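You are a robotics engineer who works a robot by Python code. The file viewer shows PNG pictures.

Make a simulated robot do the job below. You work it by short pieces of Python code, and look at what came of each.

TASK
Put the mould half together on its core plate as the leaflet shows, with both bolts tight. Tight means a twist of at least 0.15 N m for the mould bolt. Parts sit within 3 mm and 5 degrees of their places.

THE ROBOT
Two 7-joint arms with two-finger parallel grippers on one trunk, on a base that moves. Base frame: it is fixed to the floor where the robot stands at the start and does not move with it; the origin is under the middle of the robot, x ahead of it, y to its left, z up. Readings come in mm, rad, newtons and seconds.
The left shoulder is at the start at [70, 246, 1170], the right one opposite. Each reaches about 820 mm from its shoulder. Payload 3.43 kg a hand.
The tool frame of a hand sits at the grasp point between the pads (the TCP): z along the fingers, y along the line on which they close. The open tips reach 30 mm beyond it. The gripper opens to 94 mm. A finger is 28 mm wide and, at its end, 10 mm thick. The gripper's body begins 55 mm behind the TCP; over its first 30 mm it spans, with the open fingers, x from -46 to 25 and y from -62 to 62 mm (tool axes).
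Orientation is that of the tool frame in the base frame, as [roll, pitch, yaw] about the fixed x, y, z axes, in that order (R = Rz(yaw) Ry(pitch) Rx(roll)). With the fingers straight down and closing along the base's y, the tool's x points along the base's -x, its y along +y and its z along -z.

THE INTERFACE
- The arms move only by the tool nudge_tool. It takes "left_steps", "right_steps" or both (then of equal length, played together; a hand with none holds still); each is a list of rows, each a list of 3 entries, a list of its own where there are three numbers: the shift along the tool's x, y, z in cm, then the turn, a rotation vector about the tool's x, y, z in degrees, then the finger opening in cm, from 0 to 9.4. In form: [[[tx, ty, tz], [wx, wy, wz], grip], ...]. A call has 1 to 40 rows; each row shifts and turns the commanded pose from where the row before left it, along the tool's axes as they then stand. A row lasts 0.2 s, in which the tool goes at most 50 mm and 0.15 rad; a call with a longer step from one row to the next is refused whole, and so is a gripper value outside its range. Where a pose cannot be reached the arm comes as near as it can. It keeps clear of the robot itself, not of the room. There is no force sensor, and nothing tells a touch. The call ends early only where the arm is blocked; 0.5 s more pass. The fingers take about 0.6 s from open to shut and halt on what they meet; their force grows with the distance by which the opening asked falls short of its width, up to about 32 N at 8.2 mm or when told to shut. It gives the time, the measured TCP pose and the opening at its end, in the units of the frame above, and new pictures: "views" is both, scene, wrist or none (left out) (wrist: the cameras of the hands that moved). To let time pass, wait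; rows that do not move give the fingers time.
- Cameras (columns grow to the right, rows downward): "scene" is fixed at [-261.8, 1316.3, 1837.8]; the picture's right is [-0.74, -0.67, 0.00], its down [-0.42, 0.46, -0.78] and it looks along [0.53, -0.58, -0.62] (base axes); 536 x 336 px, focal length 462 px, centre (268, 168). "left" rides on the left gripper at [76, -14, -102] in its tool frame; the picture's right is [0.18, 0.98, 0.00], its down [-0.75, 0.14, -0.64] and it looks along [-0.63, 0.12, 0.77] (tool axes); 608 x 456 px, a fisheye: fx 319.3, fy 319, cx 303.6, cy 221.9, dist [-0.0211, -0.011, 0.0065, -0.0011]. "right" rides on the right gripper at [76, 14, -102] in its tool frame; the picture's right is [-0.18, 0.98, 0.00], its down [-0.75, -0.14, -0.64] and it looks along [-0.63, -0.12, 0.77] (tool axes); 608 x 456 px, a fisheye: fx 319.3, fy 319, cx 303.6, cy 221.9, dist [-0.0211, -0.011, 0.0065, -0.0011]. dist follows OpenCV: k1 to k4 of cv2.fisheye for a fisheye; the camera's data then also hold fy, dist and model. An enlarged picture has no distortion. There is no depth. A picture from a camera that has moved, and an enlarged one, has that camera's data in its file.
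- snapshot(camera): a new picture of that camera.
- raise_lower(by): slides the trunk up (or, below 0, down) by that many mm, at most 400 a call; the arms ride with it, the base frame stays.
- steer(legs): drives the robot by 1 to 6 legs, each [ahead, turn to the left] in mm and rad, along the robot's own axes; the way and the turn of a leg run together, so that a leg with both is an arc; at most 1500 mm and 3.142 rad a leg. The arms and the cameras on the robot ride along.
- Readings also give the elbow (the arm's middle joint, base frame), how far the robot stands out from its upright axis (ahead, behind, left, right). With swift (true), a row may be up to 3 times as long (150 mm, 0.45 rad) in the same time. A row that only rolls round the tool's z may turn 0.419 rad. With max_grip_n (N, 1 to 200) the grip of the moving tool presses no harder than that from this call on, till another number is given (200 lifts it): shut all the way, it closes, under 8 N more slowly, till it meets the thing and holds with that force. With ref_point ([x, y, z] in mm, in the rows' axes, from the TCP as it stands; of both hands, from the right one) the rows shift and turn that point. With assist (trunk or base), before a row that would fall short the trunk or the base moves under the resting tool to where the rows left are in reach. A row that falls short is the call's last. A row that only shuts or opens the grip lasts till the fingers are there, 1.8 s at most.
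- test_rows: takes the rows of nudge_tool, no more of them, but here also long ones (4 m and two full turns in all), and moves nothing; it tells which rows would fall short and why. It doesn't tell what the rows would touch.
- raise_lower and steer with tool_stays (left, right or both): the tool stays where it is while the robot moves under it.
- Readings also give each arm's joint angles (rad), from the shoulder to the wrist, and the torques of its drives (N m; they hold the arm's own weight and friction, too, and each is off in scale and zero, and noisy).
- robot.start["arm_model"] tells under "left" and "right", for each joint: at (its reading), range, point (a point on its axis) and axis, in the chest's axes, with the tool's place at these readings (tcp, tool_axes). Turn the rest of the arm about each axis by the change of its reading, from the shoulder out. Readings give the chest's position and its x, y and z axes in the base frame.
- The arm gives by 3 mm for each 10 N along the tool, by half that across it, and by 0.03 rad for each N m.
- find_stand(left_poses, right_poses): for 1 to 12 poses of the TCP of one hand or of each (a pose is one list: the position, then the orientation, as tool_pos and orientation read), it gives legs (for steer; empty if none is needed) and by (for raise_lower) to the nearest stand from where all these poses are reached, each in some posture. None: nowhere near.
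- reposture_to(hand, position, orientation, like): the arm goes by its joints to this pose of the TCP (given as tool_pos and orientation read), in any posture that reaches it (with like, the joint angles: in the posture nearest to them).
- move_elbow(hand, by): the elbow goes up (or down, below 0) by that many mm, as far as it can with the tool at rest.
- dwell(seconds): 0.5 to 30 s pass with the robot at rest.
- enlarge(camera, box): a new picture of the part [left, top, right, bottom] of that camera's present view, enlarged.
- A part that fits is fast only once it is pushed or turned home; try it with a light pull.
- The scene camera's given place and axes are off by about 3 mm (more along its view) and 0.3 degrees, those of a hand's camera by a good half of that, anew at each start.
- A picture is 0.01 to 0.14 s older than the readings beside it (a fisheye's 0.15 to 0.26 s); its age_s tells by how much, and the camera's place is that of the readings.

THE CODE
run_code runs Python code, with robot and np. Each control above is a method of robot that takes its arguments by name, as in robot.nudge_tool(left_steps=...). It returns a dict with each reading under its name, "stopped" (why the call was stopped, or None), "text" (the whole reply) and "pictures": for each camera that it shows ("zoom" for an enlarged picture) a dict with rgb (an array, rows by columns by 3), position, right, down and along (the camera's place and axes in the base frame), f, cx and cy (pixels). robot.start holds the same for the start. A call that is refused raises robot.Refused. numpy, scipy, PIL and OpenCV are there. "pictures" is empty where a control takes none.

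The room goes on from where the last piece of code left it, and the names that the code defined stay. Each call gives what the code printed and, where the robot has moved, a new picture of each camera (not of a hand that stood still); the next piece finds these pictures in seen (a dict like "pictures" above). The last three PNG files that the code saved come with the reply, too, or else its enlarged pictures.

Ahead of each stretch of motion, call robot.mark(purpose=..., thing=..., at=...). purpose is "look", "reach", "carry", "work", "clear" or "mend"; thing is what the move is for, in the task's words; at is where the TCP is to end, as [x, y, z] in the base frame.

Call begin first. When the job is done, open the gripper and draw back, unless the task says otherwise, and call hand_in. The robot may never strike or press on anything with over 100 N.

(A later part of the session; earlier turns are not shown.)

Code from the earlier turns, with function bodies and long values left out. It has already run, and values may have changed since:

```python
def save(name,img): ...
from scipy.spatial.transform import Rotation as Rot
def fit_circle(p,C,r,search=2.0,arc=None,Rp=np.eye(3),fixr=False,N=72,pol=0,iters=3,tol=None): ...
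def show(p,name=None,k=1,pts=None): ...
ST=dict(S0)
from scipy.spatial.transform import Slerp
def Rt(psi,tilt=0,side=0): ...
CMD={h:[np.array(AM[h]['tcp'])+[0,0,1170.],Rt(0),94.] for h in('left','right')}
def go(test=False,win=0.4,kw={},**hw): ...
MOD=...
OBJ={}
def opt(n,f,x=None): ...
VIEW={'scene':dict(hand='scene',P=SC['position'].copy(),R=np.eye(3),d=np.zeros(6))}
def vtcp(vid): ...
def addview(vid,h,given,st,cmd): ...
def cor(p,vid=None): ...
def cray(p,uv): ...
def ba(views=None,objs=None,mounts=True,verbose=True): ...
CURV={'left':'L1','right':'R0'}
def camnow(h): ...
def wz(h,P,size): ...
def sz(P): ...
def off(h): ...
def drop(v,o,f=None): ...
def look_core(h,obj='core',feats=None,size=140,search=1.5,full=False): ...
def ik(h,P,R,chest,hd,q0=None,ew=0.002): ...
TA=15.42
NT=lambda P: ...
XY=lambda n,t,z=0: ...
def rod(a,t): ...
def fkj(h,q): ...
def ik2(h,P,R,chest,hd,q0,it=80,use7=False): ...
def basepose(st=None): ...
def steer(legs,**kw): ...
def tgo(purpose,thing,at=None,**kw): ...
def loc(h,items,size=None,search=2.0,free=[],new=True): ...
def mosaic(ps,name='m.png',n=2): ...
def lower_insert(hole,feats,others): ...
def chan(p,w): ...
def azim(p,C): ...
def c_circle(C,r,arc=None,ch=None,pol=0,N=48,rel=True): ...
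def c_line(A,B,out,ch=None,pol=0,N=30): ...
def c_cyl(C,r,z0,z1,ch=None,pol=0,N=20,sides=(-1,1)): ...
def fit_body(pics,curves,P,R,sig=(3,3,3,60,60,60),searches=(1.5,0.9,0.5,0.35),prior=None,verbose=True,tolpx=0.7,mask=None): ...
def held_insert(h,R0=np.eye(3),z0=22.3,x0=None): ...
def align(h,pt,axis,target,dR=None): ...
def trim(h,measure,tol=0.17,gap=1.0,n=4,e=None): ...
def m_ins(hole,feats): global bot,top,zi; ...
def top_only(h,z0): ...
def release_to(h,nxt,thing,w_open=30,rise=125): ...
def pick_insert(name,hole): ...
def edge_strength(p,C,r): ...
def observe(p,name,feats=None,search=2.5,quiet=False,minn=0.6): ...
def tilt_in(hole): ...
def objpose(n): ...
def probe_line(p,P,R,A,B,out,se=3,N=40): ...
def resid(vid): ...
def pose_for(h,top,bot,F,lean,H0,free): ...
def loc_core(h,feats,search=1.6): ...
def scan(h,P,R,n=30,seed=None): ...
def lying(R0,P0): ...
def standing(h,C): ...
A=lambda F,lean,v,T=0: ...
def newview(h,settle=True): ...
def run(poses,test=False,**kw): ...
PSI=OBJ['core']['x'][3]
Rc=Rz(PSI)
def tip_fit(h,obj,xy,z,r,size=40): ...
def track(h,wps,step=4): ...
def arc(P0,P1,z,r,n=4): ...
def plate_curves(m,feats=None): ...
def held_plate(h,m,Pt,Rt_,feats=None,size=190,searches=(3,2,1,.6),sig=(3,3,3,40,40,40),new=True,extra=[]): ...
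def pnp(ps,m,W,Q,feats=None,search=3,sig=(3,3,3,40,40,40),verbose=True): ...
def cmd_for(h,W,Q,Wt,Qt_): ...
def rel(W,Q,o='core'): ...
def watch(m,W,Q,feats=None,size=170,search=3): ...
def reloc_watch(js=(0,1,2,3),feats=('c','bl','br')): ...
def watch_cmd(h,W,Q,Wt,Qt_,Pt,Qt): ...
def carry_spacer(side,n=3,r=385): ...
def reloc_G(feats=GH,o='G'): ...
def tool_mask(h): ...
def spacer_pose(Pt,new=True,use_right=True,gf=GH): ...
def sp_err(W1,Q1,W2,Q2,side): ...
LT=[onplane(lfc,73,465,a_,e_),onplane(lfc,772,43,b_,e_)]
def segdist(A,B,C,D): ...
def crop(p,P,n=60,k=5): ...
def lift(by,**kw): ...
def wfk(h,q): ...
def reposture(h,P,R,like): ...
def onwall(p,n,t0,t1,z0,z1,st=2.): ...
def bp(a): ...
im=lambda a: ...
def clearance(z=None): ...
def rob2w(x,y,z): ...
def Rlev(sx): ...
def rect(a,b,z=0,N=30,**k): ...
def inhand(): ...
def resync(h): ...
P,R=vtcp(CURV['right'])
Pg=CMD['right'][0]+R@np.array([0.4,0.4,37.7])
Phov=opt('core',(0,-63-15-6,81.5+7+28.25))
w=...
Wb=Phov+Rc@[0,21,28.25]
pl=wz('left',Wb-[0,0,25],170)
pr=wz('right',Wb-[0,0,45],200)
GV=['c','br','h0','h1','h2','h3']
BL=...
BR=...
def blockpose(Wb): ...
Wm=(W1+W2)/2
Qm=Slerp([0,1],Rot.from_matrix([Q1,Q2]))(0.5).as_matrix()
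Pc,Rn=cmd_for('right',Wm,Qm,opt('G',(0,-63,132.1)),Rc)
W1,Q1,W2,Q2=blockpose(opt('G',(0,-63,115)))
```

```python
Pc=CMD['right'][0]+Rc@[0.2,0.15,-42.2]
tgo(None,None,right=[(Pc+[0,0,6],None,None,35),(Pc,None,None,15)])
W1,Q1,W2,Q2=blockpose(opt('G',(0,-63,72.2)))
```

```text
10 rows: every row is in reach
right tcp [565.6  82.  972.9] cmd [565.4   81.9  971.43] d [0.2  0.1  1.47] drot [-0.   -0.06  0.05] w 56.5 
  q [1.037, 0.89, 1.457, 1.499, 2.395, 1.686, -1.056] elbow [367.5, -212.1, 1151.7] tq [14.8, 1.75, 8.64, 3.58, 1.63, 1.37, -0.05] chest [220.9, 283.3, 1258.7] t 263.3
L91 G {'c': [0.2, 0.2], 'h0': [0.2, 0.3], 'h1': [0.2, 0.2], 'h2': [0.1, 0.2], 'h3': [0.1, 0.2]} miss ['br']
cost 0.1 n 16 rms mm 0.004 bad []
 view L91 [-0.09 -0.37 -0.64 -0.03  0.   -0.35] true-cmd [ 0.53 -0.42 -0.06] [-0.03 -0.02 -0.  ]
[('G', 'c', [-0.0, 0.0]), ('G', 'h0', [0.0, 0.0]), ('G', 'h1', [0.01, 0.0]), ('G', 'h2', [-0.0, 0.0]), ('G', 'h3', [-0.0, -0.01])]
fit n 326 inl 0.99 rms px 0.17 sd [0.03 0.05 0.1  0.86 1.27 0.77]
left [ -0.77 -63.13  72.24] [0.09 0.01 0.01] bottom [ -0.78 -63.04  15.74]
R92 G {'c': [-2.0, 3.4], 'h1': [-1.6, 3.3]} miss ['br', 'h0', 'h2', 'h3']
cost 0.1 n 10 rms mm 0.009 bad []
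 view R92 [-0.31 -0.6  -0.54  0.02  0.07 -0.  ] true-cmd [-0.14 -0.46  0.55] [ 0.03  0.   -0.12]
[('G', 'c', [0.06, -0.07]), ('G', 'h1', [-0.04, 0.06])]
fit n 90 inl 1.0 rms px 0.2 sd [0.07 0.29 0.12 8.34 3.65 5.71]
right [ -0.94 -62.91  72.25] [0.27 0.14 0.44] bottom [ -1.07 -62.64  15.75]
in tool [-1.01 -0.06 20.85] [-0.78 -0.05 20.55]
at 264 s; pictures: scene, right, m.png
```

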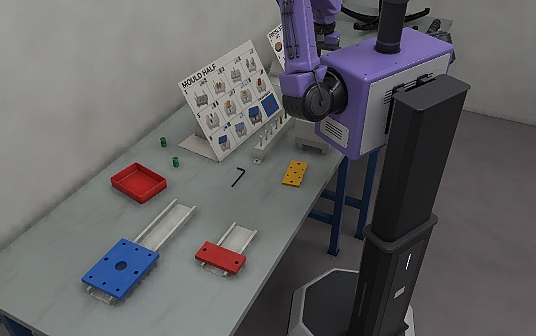

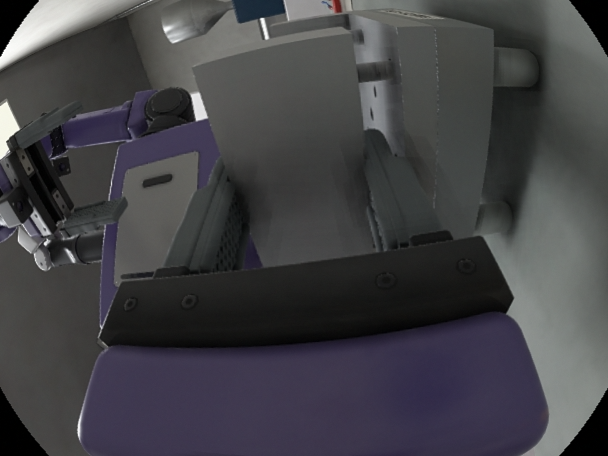

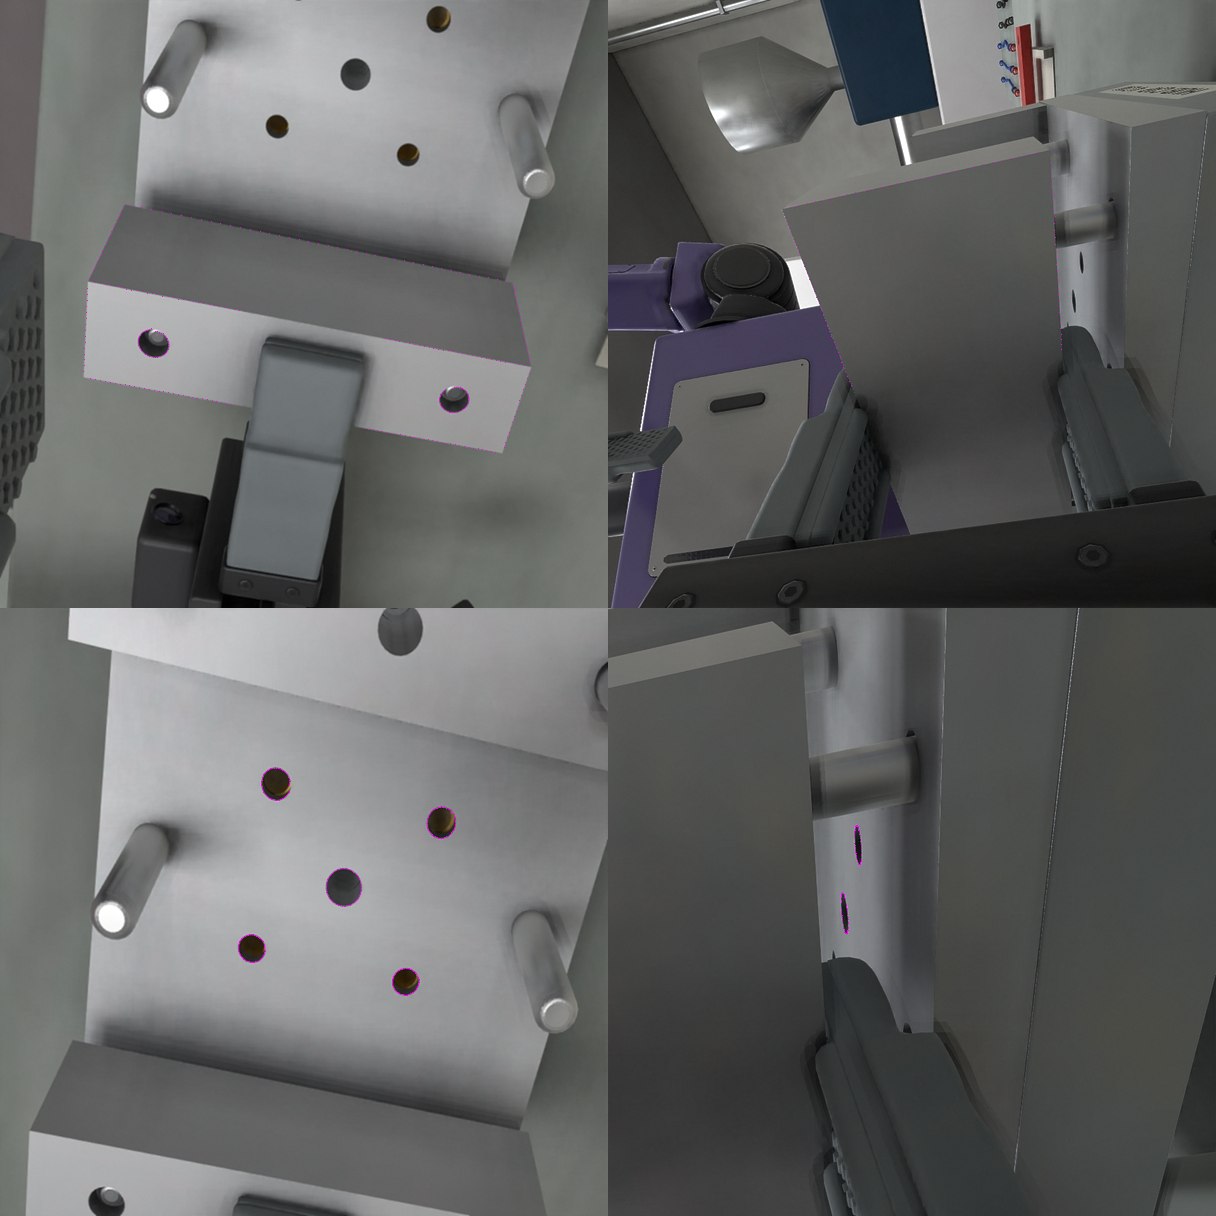

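```python
P0=CMD['right'][0]
tgo('clear','spacer block',right=[(P0+Rc@[0.4,0,0],None,63,20,0.4),(None,None,None,20,0.4),(P0+Rc@[0.4,-28,0],None,None,25),(P0+Rc@[0.4,-50,0],None,None,60)])
a=loc('left',[('G',['c','h0','h1','h2','h3'])],size=140,search=2.5); resid(CURV['left'])
Wb=opt('G',(0,-63,56.5)); pl=wz('left',Wb-[0,0,25],170); W1,Q1=fit_body([pl],BL[2:],Wb,Rc,sig=(4,4,4,20,20,20),searches=(3,2,1,.6,.4)); print('left',*rel(W1,Q1,'G'))
newview('right'); pr=wz('right',Wb-[0,0,40],170); mosaic([pl,pr])
```

```text
14 rows: every row is in reach
right tcp [581.3  35.5 973.8] cmd [581.44  34.55 971.43] d [-0.14  0.95  2.37] drot [ 0.03 -0.17 -0.07] w 62.8 
  q [1.07, 0.888, 1.447, 1.354, 2.327, 1.881, -1.164] elbow [364.1, -207.4, 1159.1] tq [14.99, 2.18, 7.06, 1.27, 0.7, 0.75, -0.09] chest [220.5, 283.6, 1258.7] t 267.2
L93 G {'c': [0.3, -0.0], 'h0': [0.3, 0.0], 'h1': [0.4, -0.1], 'h2': [0.3, -0.1], 'h3': [0.3, -0.0]} miss []
cost 0.1 n 16 rms mm 0.004 bad []
 view L93 [-0.22 -0.13 -0.75  0.    0.01 -0.43] true-cmd [ 0.02  0.2  -0.04] [-0.09 -0.06 -0.01]
[('G', 'c', [0.0, 0.0]), ('G', 'h0', [-0.0, 0.0]), ('G', 'h1', [0.01, 0.0]), ('G', 'h2', [-0.0, -0.0]), ('G', 'h3', [-0.0, -0.01])]
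fit n 230 inl 1.0 rms px 0.2 sd [0.05 0.06 0.12 0.99 1.59 0.91]
left [ -0.24 -63.22  56.6 ] [ 0.03 -0.03 -0.03]
at 268 s; pictures: scene, right, m.png
```

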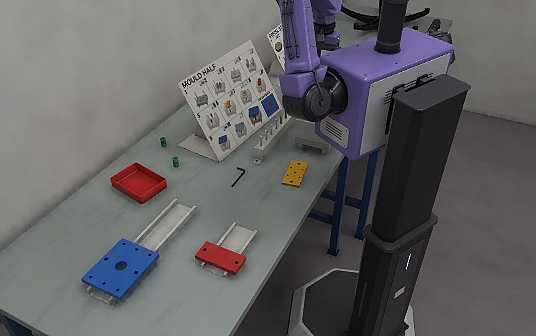

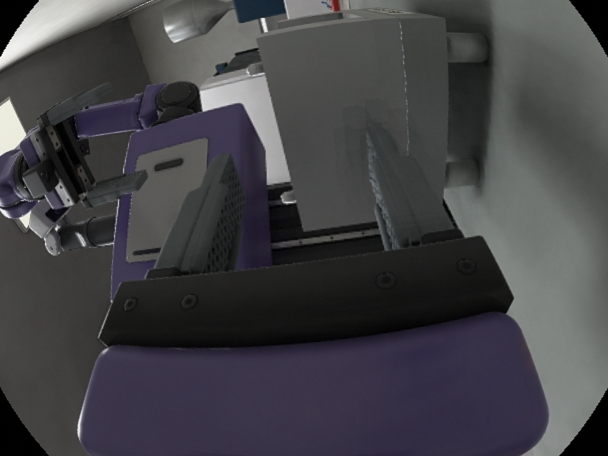

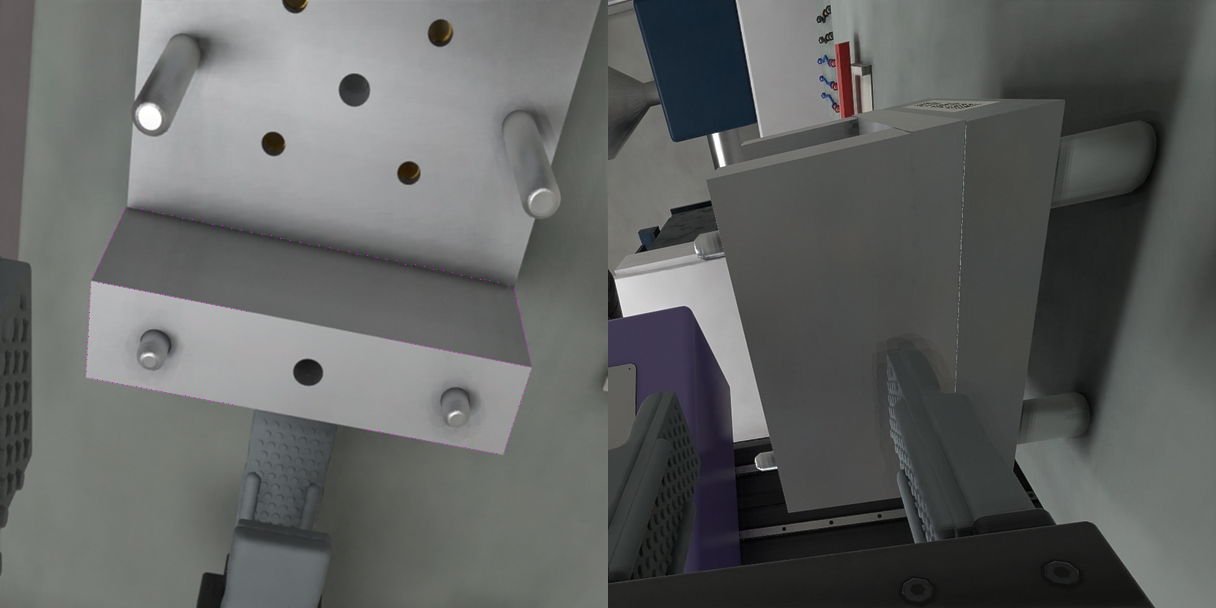

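```python
WSB,QSB=W1,Q1
TOPR=rect(63,15)+[c_circle((0,0,0),4.3,pol=1)]
pa=wz('left',opt('G',(0,63,56.5)),150); WSA,QSA=fit_body([pa],TOPR,opt('G',(0,63,56.5)),Rc,sig=(2,2,.2,1,1,20),searches=(2,1,.6,.4)); print(*rel(WSA,QSA,'G'))
pb=wz('left',opt('G',(0,-63,56.5)),150); WSB,QSB=fit_body([pb],TOPR,opt('G',(0,-63,56.5)),Rc,sig=(2,2,.2,1,1,20),searches=(2,1,.6,.4)); print(*rel(WSB,QSB,'G'))
pp_=wz('left',opt('G',(0,0,63)),130)
POST={}
for s in(1,-1):
    q=fit_circle(pp_,opt('G',(s*50,0,63)),3.6,search=1.5); print('post top',s,Rc.T@(q['C']-opt('G',(0,0,0))),q['r'],q['n'])
mosaic([pa,pb,pp_])
Pwr=opt('core',(14,-205,195)); Rwr=Rt(PSI-270,33)
wr=[(CMD['right'][0]+Rc@[0,-25,40],None,None,110),(Pwr,Rwr,94,120)]
S1=OBJ['spr1']['x'][:3]; S2=OBJ['spr2']['x'][:3]
wl=[(XY(790,260,1095),Rt(TA-90),60,200),(S1+[-10,0,110],None,44,180),(S1+[0,0,48],None,None,100)]
track('left',wl,step=3); track('right',wr,step=3); print(go(test=True,left=wl,right=wr)['text'])
# spring 2: search yaw and tilt
for psi in(-75,-45,-15,15,45,-105,-135,-165):
  for tilt in(0,15,30,-15,-30):
    R_=Rt(psi,tilt); P_=S2+[0,0,-15]-30*R_[:,2]
    out=scan('left',P_,R_,n=5,seed=[1.6,0.3,0.2,0.7,0,-1.2,0])
    if out:
        cl=[segdist(wfk('left',q)[2][3],wfk('left',q)[2][5],*LT) for q,e in out]; q=out[-1][0]; pts=wfk('left',q)[2]
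        print(psi,tilt,np.round([min(cl),max(cl)]),'hand axis',round(segdist(P_,pts[5],*LT)),'cam',round(segdist(P_+R_@[76,-14,-102],P_+R_@[76,-14,-103],*LT)),q.round(2))
```

```text
fit n 168 inl 1.0 rms px 0.14 sd [0.02 0.02 0.1  0.99 0.96 0.6 ]
[-0.41 63.07 56.52] [-0. -0.  0.]
fit n 168 inl 1.0 rms px 0.06 sd [0.03 0.05 0.1  0.96 0.95 0.86]
[ -0.2 -63.2  56.7] [-0.02 -0.   -0.05]
post top 1 [50.39 -0.2  63.  ] 3.8369965451206305 0.8055555555555556
post top -1 [-50.08   0.01  63.  ] 2.8067592247369246 0.75
0 [ 542.  188. 1179.] [ 2.68  0.12  1.    1.98 -0.18 -1.24  0.54] 0.0 [ 484.  485. 1513.] 393
3 [ 590.  275. 1152.] [ 2.41  0.54  1.05  2.15 -0.56 -1.43  0.68] 0.0 [ 550.  592. 1445.] 350
6 [ 643.  372. 1122.] [ 2.25  0.94  1.03  2.21 -0.75 -1.64  0.56] 0.0 [ 543.  687. 1369.] 335
9 [ 697.  465. 1090.] [ 2.11  1.22  1.04  2.12 -0.88 -1.77  0.3 ] 0.0 [ 508.  741. 1311.] 359
12 [ 753.  539. 1044.] [ 1.95  1.3   1.07  1.9  -1.   -1.69 -0.  ] 0.0 [ 498.  751. 1285.] 414
15 [802. 600. 995.] [ 1.81  1.25  1.08  1.62 -1.05 -1.55 -0.3 ] 0.0 [ 511.  744. 1274.] 475
18 [812. 603. 945.] [ 1.69  1.18  1.06  1.51 -1.1  -1.39 -0.39] 0.0 [ 528.  731. 1262.] 496
19 [813. 603. 940.] [ 1.68  1.17  1.05  1.5  -1.1  -1.37 -0.4 ] 0.0 [ 530.  729. 1261.] 498
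0 [582.  32. 976.] [ 1.04  0.89  1.49  1.35  2.3   1.9  -1.15] 0.0 [ 365. -213. 1155.] 524
3 [ 591.    8. 1017.] [ 1.07  1.    1.59  1.44  2.27  1.87 -0.94] 0.0 [ 345. -230. 1173.] 508
6 [ 597.   -0. 1039.] [ 1.14  1.14  1.62  1.63  2.27  1.61 -0.39] 0.0 [ 315. -248. 1200.] 473
9 [ 603.   -9. 1060.] [1.28 1.23 1.6  1.76 2.13 1.48 0.15] 0.0 [ 299. -256. 1225.] 445
12 [ 609.  -18. 1081.] [1.47 1.23 1.54 1.82 1.92 1.52 0.64] 0.0 [ 303. -257. 1246.] 431
15 [ 615.  -26. 1102.] [1.65 1.15 1.46 1.8  1.71 1.7  1.02] 0.0 [ 325. -251. 1268.] 435
17 [ 617.  -29. 1109.] [1.71 1.11 1.43 1.78 1.65 1.77 1.12] 0.0 [ 335. -247. 1277.] 440
20 rows: every row is in reach
every row is in reach
-75 0 [41. 45.] hand axis 88 cam 164 [ 1.56  0.34  0.19  0.48  0.15 -1.28 -0.99]
-75 15 [93. 98.] hand axis 119 cam 201 [ 1.59  0.49  0.3   0.58  0.27 -1.19 -1.22]
-75 30 [139. 145.] hand axis 164 cam 238 [ 1.5   0.56  0.31  0.49  0.63 -1.27  4.83]
-45 0 [42. 45.] hand axis 88 cam 142 [ 1.55  0.37  0.28  0.48  0.06 -1.29 -0.44]
-45 15 [85. 89.] hand axis 96 cam 175 [ 1.74  0.56  0.31  0.89 -0.03 -0.85 -0.7 ]
-45 30 [132. 133.] hand axis 134 cam 213 [ 1.75  0.78  0.49  1.07 -0.05 -0.6  -1.  ]
-15 0 [37. 44.] hand axis 88 cam 122 [ 1.55  0.35  0.2   0.48  0.14 -1.28  0.06]
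-15 15 [61. 64.] hand axis 69 cam 152 [ 1.84  0.45  0.12  1.04 -0.04 -0.64 -0.15]
-15 30 [96. 97.] hand axis 97 cam 189 [ 1.93  0.58  0.14  1.31 -0.16 -0.16 -0.39]
15 0 [41. 43.] hand axis 88 cam 111 [ 1.56  0.33  0.11  0.48  0.23 -1.28  0.56]
15 15 [31. 41.] hand axis 46 cam 138 [ 1.85  0.27 -0.07  1.06  0.05 -0.61  0.43]
15 30 [62. 65.] hand axis 65 cam 174 [ 1.92  0.19 -0.15  1.34 -0.63 -0.11  0.93]
45 0 [35. 43.] hand axis 88 cam 113 [ 1.56  0.3   0.02  0.48  0.33 -1.28  1.06]
45 15 [6. 9.] hand axis 44 cam 135 [ 1.79  0.29  0.07  0.95 -0.28 -0.8   1.28]
45 30 [45. 48.] hand axis 54 cam 168 [ 1.85  0.22  0.04  1.17 -0.91 -0.62 -4.44]
-105 0 [41. 46.] hand axis 88 cam 182 [ 1.56  0.35  0.19  0.48  0.15 -1.28 -1.51]
-105 -15 [2. 3.] hand axis 63 cam 146 [ 1.67  0.23  0.04  0.71 -0.1  -1.08 -1.32]
-105 -30 [26. 50.] hand axis 63 cam 118 [ 1.65  0.14  0.05  0.75 -0.44 -1.1  -1.  ]
-135 0 [42. 49.] hand axis 88 cam 193 [ 1.55  0.36  0.23  0.48  0.1  -1.28 -2.02]
-135 -15 [ 8. 28.] hand axis 44 cam 154 [ 1.79  0.28  0.05  0.95 -0.25 -0.79 -1.87]
-135 -30 [45. 54.] hand axis 54 cam 122 [ 1.85  0.2   0.01  1.17 -0.86 -0.6  -1.32]
-165 0 [39. 49.] hand axis 88 cam 196 [ 1.56  0.28 -0.06  0.48  2.86  1.28 -0.19]
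-165 -15 [37. 40.] hand axis 46 cam 158 [ 1.8   0.55  0.39  1.06 -0.7  -0.74 -2.28]
-165 -30 [62. 64.] hand axis 65 cam 127 [ 1.92  0.19 -0.15  1.34 -0.6  -0.11 -2.23]
at 268 s; pictures: scene, m.png
```

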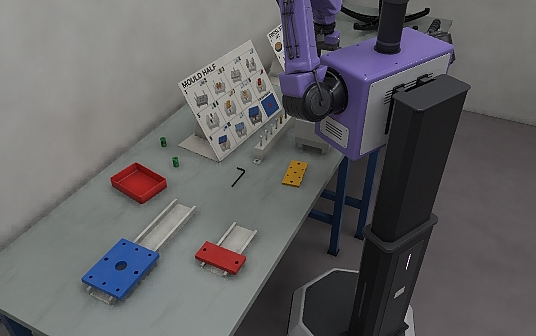

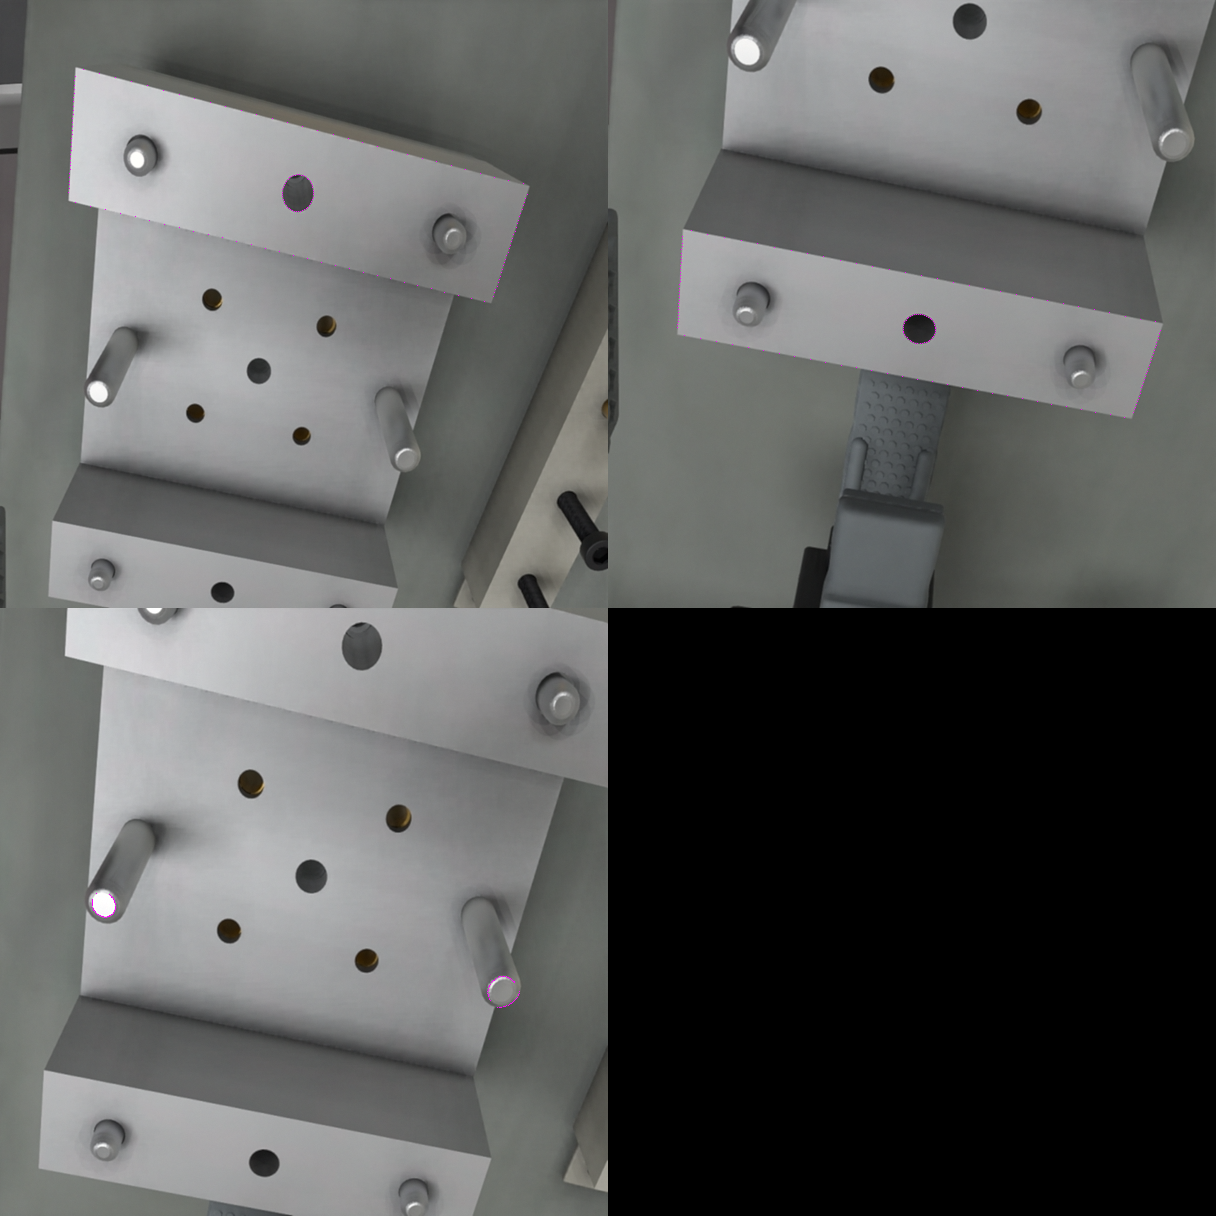

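```python
wl=[(XY(760,120,1150),Rt(TA-90),70,210),(XY(860,290,1100),None,50,210),(S1+[-5,-5,110],None,44,180),(S1+[0,0,46],None,None,100)]
tgo('reach','spring',at=S1+[0,0,12],left=wl,right=wr,win=0.5)
GR=(-.5,1,-.5)
def spring_model(H=34,ro=10,ri=5.62): return [c_circle((0,0,0),ro,arc=(100,260),ch=GR,pol=-1,N=30),c_circle((0,0,0),ri,ch=GR,pol=1,N=40),c_circle((0,0,-H),ro,arc=(-60,60),ch=GR,pol=-1,N=30)]
newview('left'); pl=wz('left',S1-[0,0,15],70); save('a.png',show(pl,k=2))
q=fit_circle(pl,S1,5.62,search=3); print(q['C']-S1,q['r'],q['n'],off('left'))
b=robot.snapshot(camera='right')
```

```text
20 rows: every row is in reach
left tcp [812.6 603.6 936.5] cmd [812.61 603.03 938.25] d [-0.01  0.57 -1.75] drot [-0.14 -0.13  0.18] w 44.2 
  q [2.129, 0.866, 0.3, 1.499, -0.757, -0.979, -0.642] elbow [564.4, 680.1, 1335.5] tq [15.08, -4.37, 5.43, -2.29, 0.0, 0.04, -0.11] chest [220.5, 283.8, 1258.4] t 273.0
right tcp [ 613.9  -28.5 1109.3] cmd [ 616.66  -29.39 1108.97] d [-2.76  0.89  0.33] drot [ 0.19 -0.02  0.24] w 94.0 
  q [1.824, 1.101, 1.29, 1.78, 1.721, 1.73, 1.1] elbow [334.9, -242.7, 1291.4] tq [14.04, -2.47, 8.82, -1.12, 0.5, 0.13, -0.01] chest [220.5, 283.8, 1258.4] t 273.0
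[0.75 0.34 0.  ] 5.614265072832669 0.9305555555555556 [-0.09  0.65 -1.23]
at 274 s; pictures: scene, right, left, a.png
```

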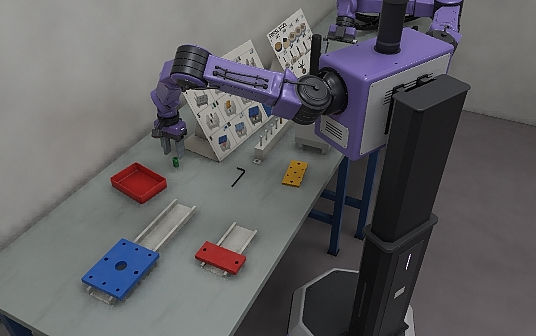

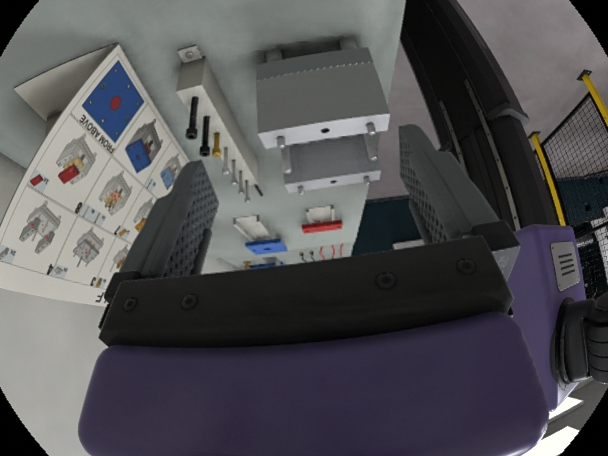

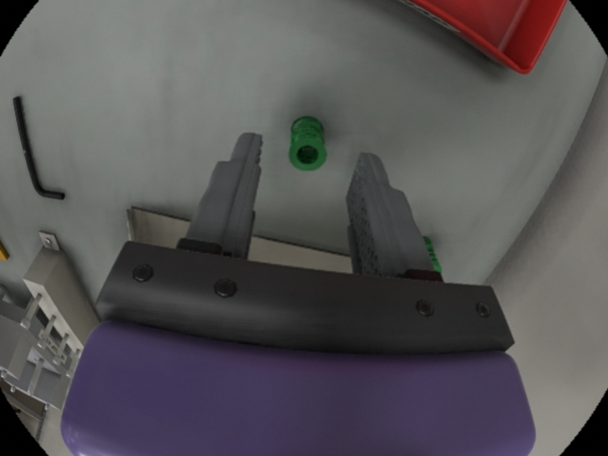

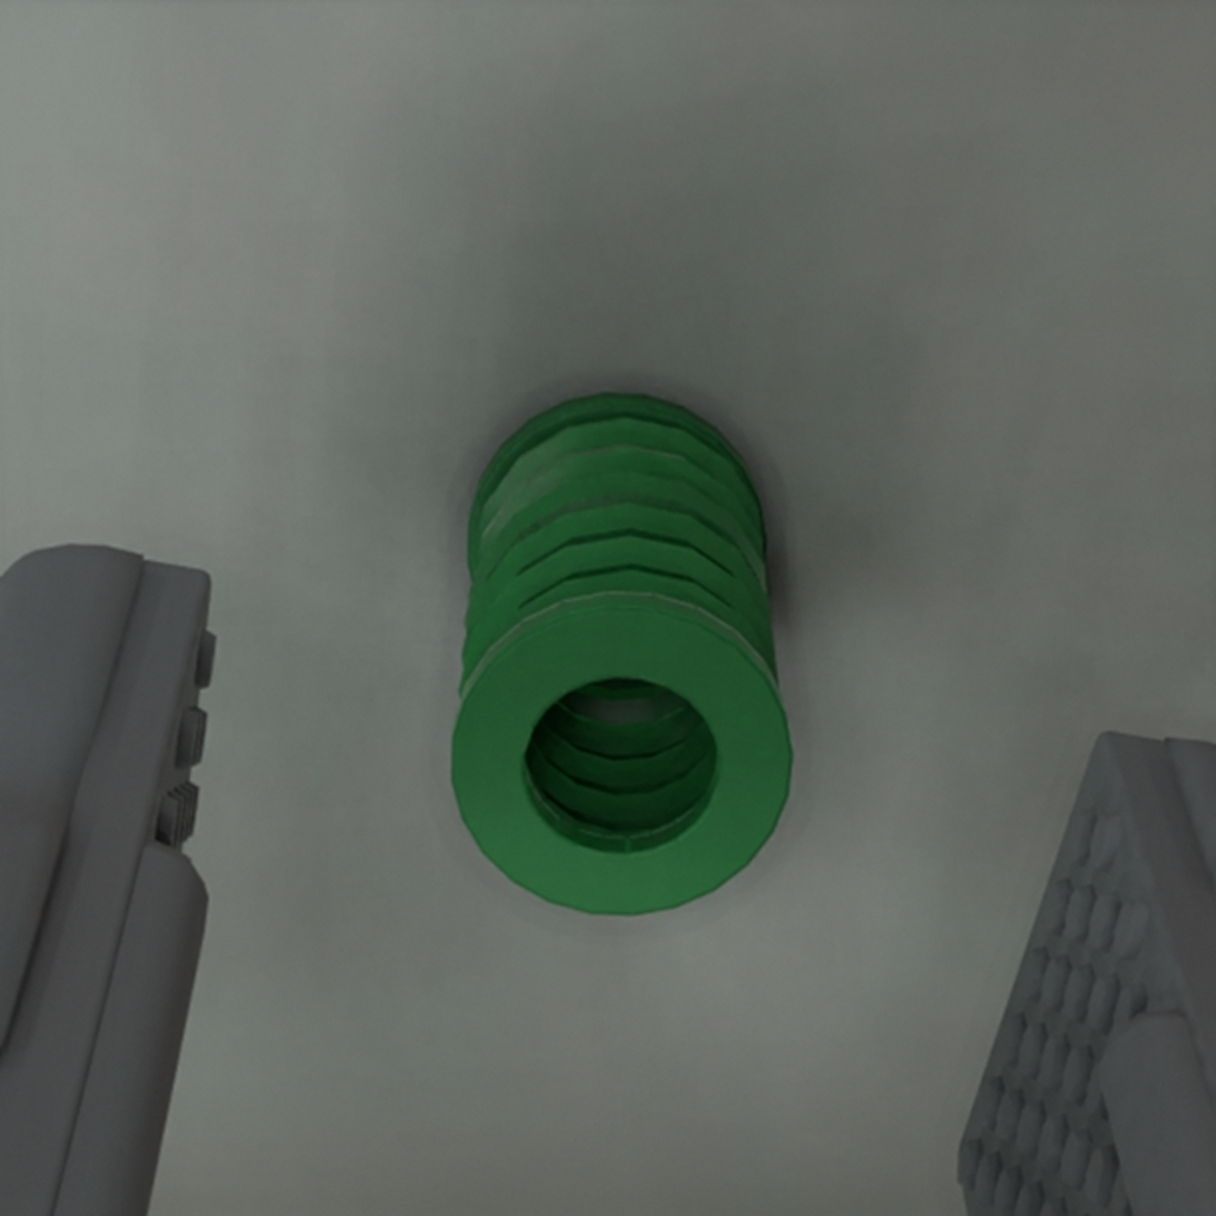

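```python
for H in(32,33,34,35):
    pl['ov']=[]; W,Q=fit_body([pl],spring_model(H),q['C'],np.eye(3),sig=(3,3,3,1,1,1),searches=(2,1,.6,.4)); print(H,W,W[2]-H)
pl['ov']=[]; qo=fit_circle(pl,q['C'],10,search=1,arc=None); print(qo['C'],qo['r'])
a=loc('right',[('G',['h0','h1','h2','h3','c'])],size=170,search=3)
mosaic([pl,a[0]])
```

```text
fit n 100 inl 0.93 rms px 0.35 sd [0.04 0.08 0.15 0.88 0.86 1.  ]
32 [813.94 602.25 889.8 ] 857.7952167425257
fit n 100 inl 0.85 rms px 0.51 sd [0.05 0.09 0.17 0.94 0.88 1.  ]
33 [814.37 601.42 888.26] 855.2569573663945
fit n 100 inl 0.78 rms px 0.55 sd [0.05 0.09 0.18 0.95 0.88 1.  ]
34 [814.82 600.52 886.59] 852.5903688676254
fit n 100 inl 0.71 rms px 0.6 sd [0.05 0.1  0.19 0.96 0.88 1.  ]
35 [815.28 599.59 884.88] 849.8759447775759
[813.34 603.43 892.25] 9.891932351548219
R96 G {} miss ['h0', 'h1', 'h2', 'h3', 'c']
Traceback (most recent call last):
  File "code133", line 4, in <module>
    a=loc('right',[('G',['h0','h1','h2','h3','c'])],size=170,search=3)
  File "code27", line 23, in loc
    ba(views=[CURV[h]],objs=free,mounts=False); return ims
    ~~^^^^^^^^^^^^^^^^^^^^^^^^^^^^^^^^^^^^^^^^
  File "code16", line 62, in ba
    E1=np.cross(Dd,[0,1,0]);E1/=np.linalg.norm(E1,axis=1)[:,None];E2=np.cross(Dd,E1)
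ValueError: incompatible dimensions for cross product
(dimension must be 2 or 3)
at 274 s; pictures: 714_zoom.png
```

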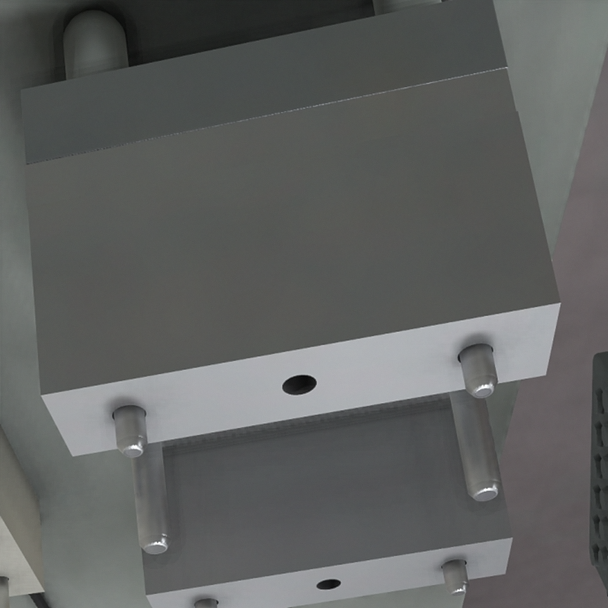

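```python
def shifted(curves,o):
    o=np.array(o,float); out=[]
    for g,ch,pol in curves:
        out.append(((lambda g:(lambda cl:(lambda X,T,O:(X+o,T,O))(*g(cl-o))))(g),ch,pol))
    return out
MA=shifted(TOPR,(-0.4,63.07,56.5)); MB=shifted(TOPR,(-0.2,-63.2,56.6))
MHOLES=[c_circle((0,0,0),4.3,pol=1)]+[c_circle((sx*21,sy*20,0),3.4,pol=1) for sx in(1,-1) for sy in(1,-1)]
print(MOD['grey'])
def loc_m(h,curves,size=190,new=True,centre=(0,0,56),sig=(2,2,2,1.5,1.5,1.5),searches=(3,2,1,.6,.4),keep=False):
    if new:
        if keep: P_,R_=vtcp(CURV[h])
        vid=newview(h)
        if keep: VIEW[vid]['P'],VIEW[vid]['R']=P_,R_
    v=VIEW[CURV[h]]; W0=opt('G',(0,0,0)); p=wz(h,opt('G',centre),size)
    W,Q=fit_body([p],curves,W0,Rc,sig=sig,searches=searches,mask=tool_mask(h))
    dR=Rc@Q.T; P,R=vtcp(CURV[h]); Pn=W0+dR@(P-W); Rn=dR@R
    v['d']=np.r_[Pn-v['P'],Rot.from_matrix(Rn@v['R'].T).as_rotvec()*1e3]; print(h,'view corr',v['d'].round(2),'true-cmd',(Pn-CMD[h][0]).round(2)); cor(p); return p
a=loc_m('right',MA+MB,size=190); mosaic([a])
SPR=spring_model(32,9.95)
pl['ov']=[]; W,Q=fit_body([pl],SPR,q['C'],np.eye(3),sig=(3,3,3,1,1,1),searches=(2,1,.6,.4)); print(W)
Pg=W+[0,0,10]-off('left')
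tgo(None,None,left=[(Pg,None,None,60),(None,None,None,50,0.4),(None,None,8,50,0.5),(None,None,None,50,0.4)])
```

```text
{'c': (array([0., 0., 0.]), 4.5), 'bl': (array([ 0., 63.,  0.]), 4.3), 'br': (array([  0., -63.,   0.]), 4.3), 'h0': (array([21., 20.,  0.]), 3.5), 'h1': (array([ 21., -20.,   0.]), 3.5), 'h2': (array([-21., -20.,   0.]), 3.5), 'h3': (array([-21.,  20.,   0.]), 3.5), 'g0': (array([44., 63.,  0.]), 4.3), 'g1': (array([ 44., -63.,   0.]), 4.3), 'g2': (array([-44., -63.,   0.]), 4.3), 'g3': (array([-44.,  63.,   0.]), 4.3)}
fit n 336 inl 0.99 rms px 0.1 sd [0.05 0.11 0.06 0.37 0.58 0.32]
right view corr [ 0.18 -1.14 -0.25 -1.79 -0.43 -0.37] true-cmd [-0.7  -0.19 -0.01]
fit n 100 inl 0.94 rms px 0.36 sd [0.04 0.07 0.15 0.87 0.85 1.  ]
[813.84 602.46 890.25]
12 rows: every row is in reach
left tcp [814.4 602.3 901.7] cmd [813.92 601.81 901.48] d [0.48 0.49 0.22] drot [-0.03 -0.1   0.18] w 18.0 
  q [1.995, 0.846, 0.351, 1.433, -0.773, -0.916, -0.674] elbow [575.7, 673.0, 1317.1] tq [15.3, -3.77, 5.18, -2.12, -0.01, 0.08, -0.1] chest [221.1, 282.1, 1259.5] t 276.6
at 277 s; pictures: scene, left, m.png
```

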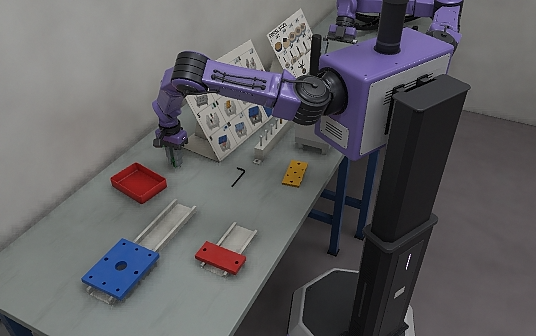

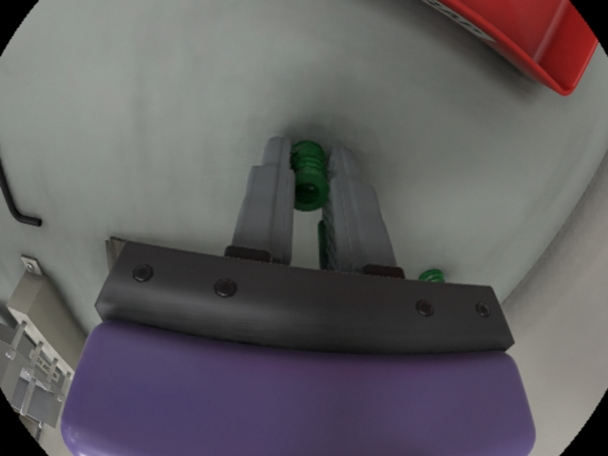

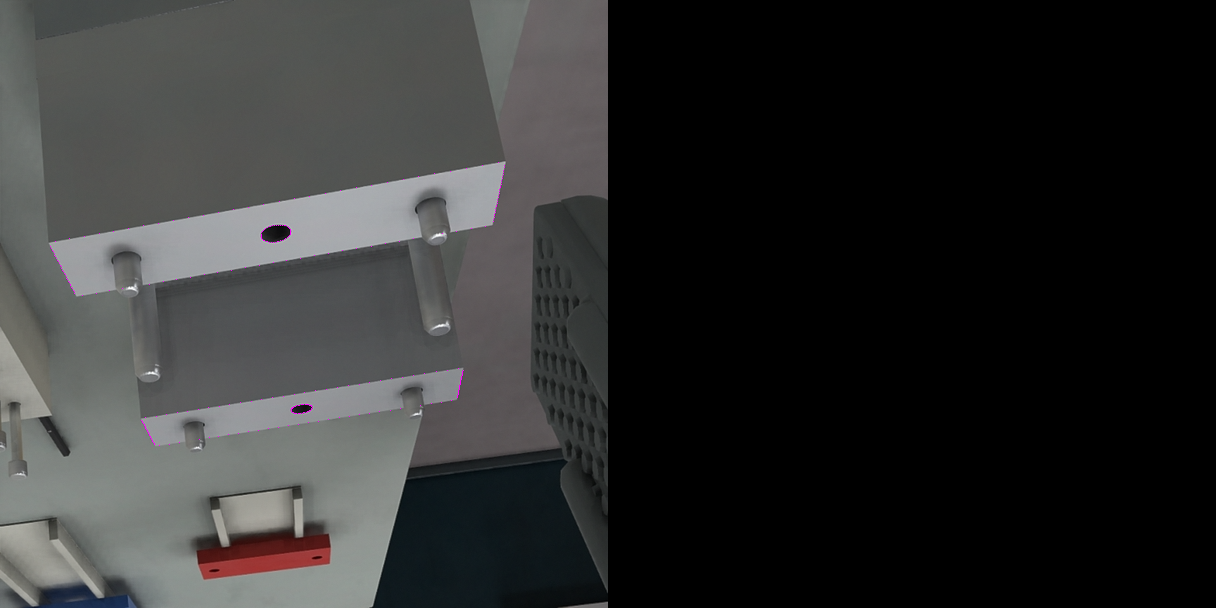

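```python
def carry_left(Ph,Rh,thing,at,z=1078,r=400,n=3,up=70,v=190,pre=None):
    P0=CMD['left'][0]; P1=P0+[0,0,up] if pre is None else pre[-1][0]
    ar=arc(P1,Ph,z,r,n); sl=Slerp([0,1],Rot.from_matrix([CMD['left'][1],Rh]))
    w=([(P0+[0,0,8],None,None,40),(P1,None,None,130)] if pre is None else pre)+[(a,sl((i+1)/(n+1)).as_matrix(),None,v) for i,a in enumerate(ar)]+[(Ph+[0,2,20],Rh,None,160),(Ph+[0,0,5],None,None,60),(Ph,None,None,20)]
    tgo('carry',thing,at=at,left=w,win=0.5)
Ph=opt('G',(50,0,63+6+32+11))
carry_left(Ph,Rt(PSI-180),'spring',opt('G',(50,0,44)))
SPRs=[c_circle((0,0,-32),9.95,arc=(-75,75),ch=GR,pol=-1,N=40),c_cyl((0,0),9.95,-31.8,-29.5,ch=GR,pol=-1,N=4),c_cyl((0,0),9.7,-29,-22,ch=GR,pol=-1,N=10)]
SPRh=[c_circle((0,0,0),9.95,arc=(130,230),ch=GR,pol=-1,N=24),c_circle((0,0,0),5.62,ch=GR,pol=1,N=40),c_circle((0,0,-32),9.95,arc=(-50,50),ch=GR,pol=-1,N=30)]
def spring_pose(Pt,Qt,sx):
    a=loc_m('left',MA+MB+MHOLES,size=200)
    P,R=vtcp(CURV['left']); W=P+R@Pt; Q=R@Qt
    pl=wz('left',W-[0,0,18],60); W1,Q1=fit_body([pl],SPRh,W,Q,sig=(2,1,2,15,15,1),searches=(2,1,.6,.4)); B1=W1-32*Q1[:,2]
    print('left: top',rel(W1,Q1,'G')[0],'bottom',rel(B1,Q1,'G')[0],'in tool',R.T@(W1-P))
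    b=loc_m('right',MA+MB,size=190,keep=True)
    pr=wz('right',W-[0,0,32],60); W2,Q2=fit_body([pr],SPRs,W1,Q1,sig=(2,.3,2,5,10,1),searches=(2,1,.6,.4)); B2=W2-32*Q2[:,2]
    print('right: bottom',rel(B2,Q2,'G')[0]); mosaic([pl,pr,a,b]); return W1,Q1,B1,B2
W1,Q1,B1,B2=spring_pose(np.array([0,0,11.]),Rt(180).T,1)
```

```text
23 rows: every row is in reach
left tcp [ 586.8  176.6 1040.1] cmd [ 586.63  176.56 1040.12] d [ 0.17  0.04 -0.02] drot [0.14 0.05 0.02] w 17.9 
  q [2.162, 0.106, 0.979, 1.894, -0.757, -1.134, -0.857] elbow [589.3, 463.9, 1405.3] tq [13.57, 3.51, 6.42, -2.41, -0.04, -0.03, -0.09] chest [220.1, 282.2, 1261.0] t 281.6
fit n 363 inl 0.87 rms px 0.45 sd [0.06 0.04 0.07 0.88 0.79 0.51]
left view corr [ 0.38 -0.65 -0.69 -1.74  0.15 -1.01] true-cmd [ 0.7   0.32 -0.09]
fit n 69 inl 0.91 rms px 0.35 sd [0.12 0.09 0.19 2.27 2.01 1.  ]
left: top [ 50.01   0.08 101.61] bottom [50.01  0.12 69.61] in tool [-0.75  0.02 10.29]
fit n 299 inl 0.98 rms px 0.12 sd [0.06 0.12 0.06 0.39 0.63 0.39]
right view corr [ 0.33 -0.41  0.16  0.38  0.33  0.3 ] true-cmd [-0.36 -0.6   0.15]
fit n 48 inl 0.98 rms px 0.23 sd [0.14 0.3  0.15 4.65 5.18 1.  ]
right: bottom [50.43  0.27 70.42]
at 282 s; pictures: scene, left, m.png
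```

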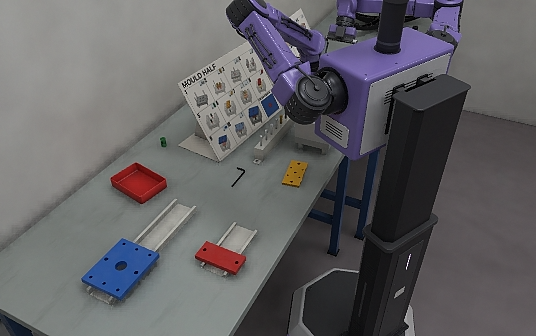

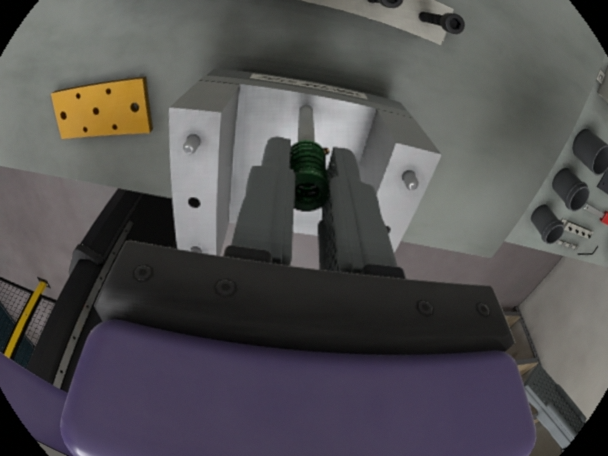

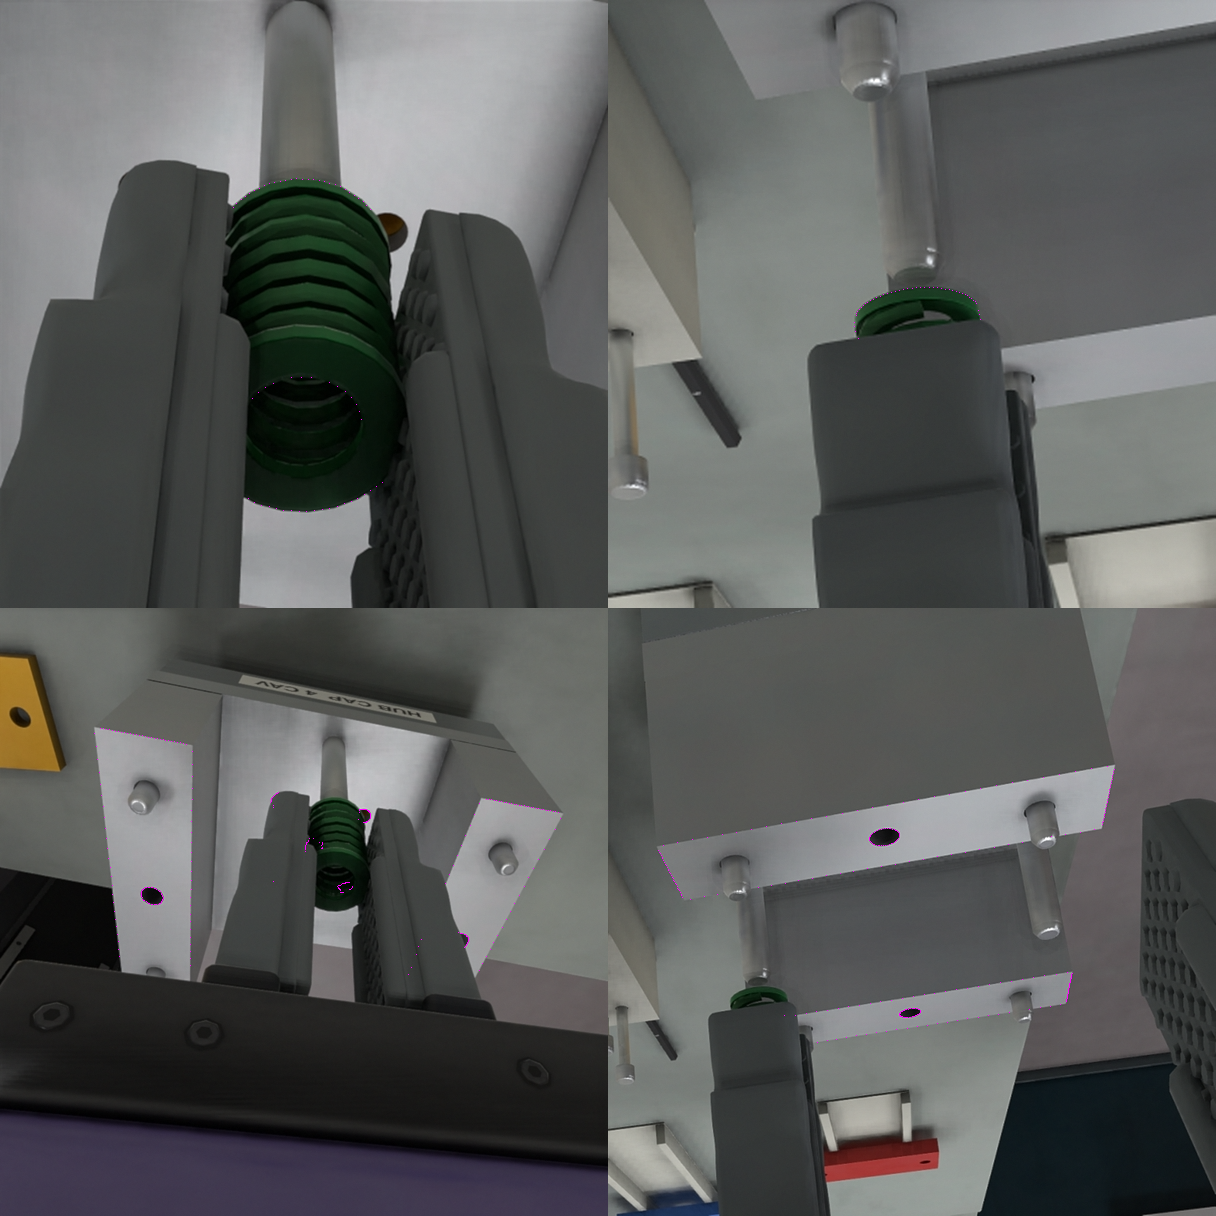

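```python
Pc=CMD['left'][0]+Rc@[-0.2,-0.15,0]
tgo(None,None,left=[(Pc-[0,0,3],None,None,20),(Pc-[0,0,16],None,None,18)])
W1,Q1,B1,B2=spring_pose(np.array([-0.75,0,10.3]),Rt(180).T,1)
```

```text
7 rows: every row is in reach
left tcp [ 586.3  176.7 1022.9] cmd [ 586.48  176.36 1024.12] d [-0.18  0.34 -1.22] drot [0.16 0.17 0.02] w 17.9 
  q [2.136, 0.084, 0.956, 1.885, -0.796, -1.098, -0.853] elbow [589.6, 454.5, 1397.8] tq [13.48, 2.67, 6.04, -2.36, -0.1, 0.17, -0.11] chest [220.1, 282.4, 1261.0] t 283.8
fit n 291 inl 0.9 rms px 0.36 sd [0.07 0.05 0.06 0.93 0.84 0.57]
left view corr [ 0.16 -1.03  0.68  0.17 -0.81  1.67] true-cmd [ 0.29 -0.34 -0.68]
fit n 69 inl 0.94 rms px 0.37 sd [0.11 0.09 0.18 2.24 1.78 1.  ]
left: top [49.29 -0.57 85.23] bottom [49.31 -0.51 53.23] in tool [-0.67  0.03 10.09]
fit n 307 inl 0.97 rms px 0.15 sd [0.06 0.12 0.06 0.4  0.62 0.39]
right view corr [-0.09  0.25 -0.11 -0.37 -0.45 -0.26] true-cmd [-0.45 -0.36  0.04]
fit n 44 inl 1.0 rms px 0.25 sd [0.16 0.3  0.17 4.81 5.88 1.  ]
right: bottom [49.64 -0.33 53.61]
at 284 s; pictures: scene, left, m.png
```

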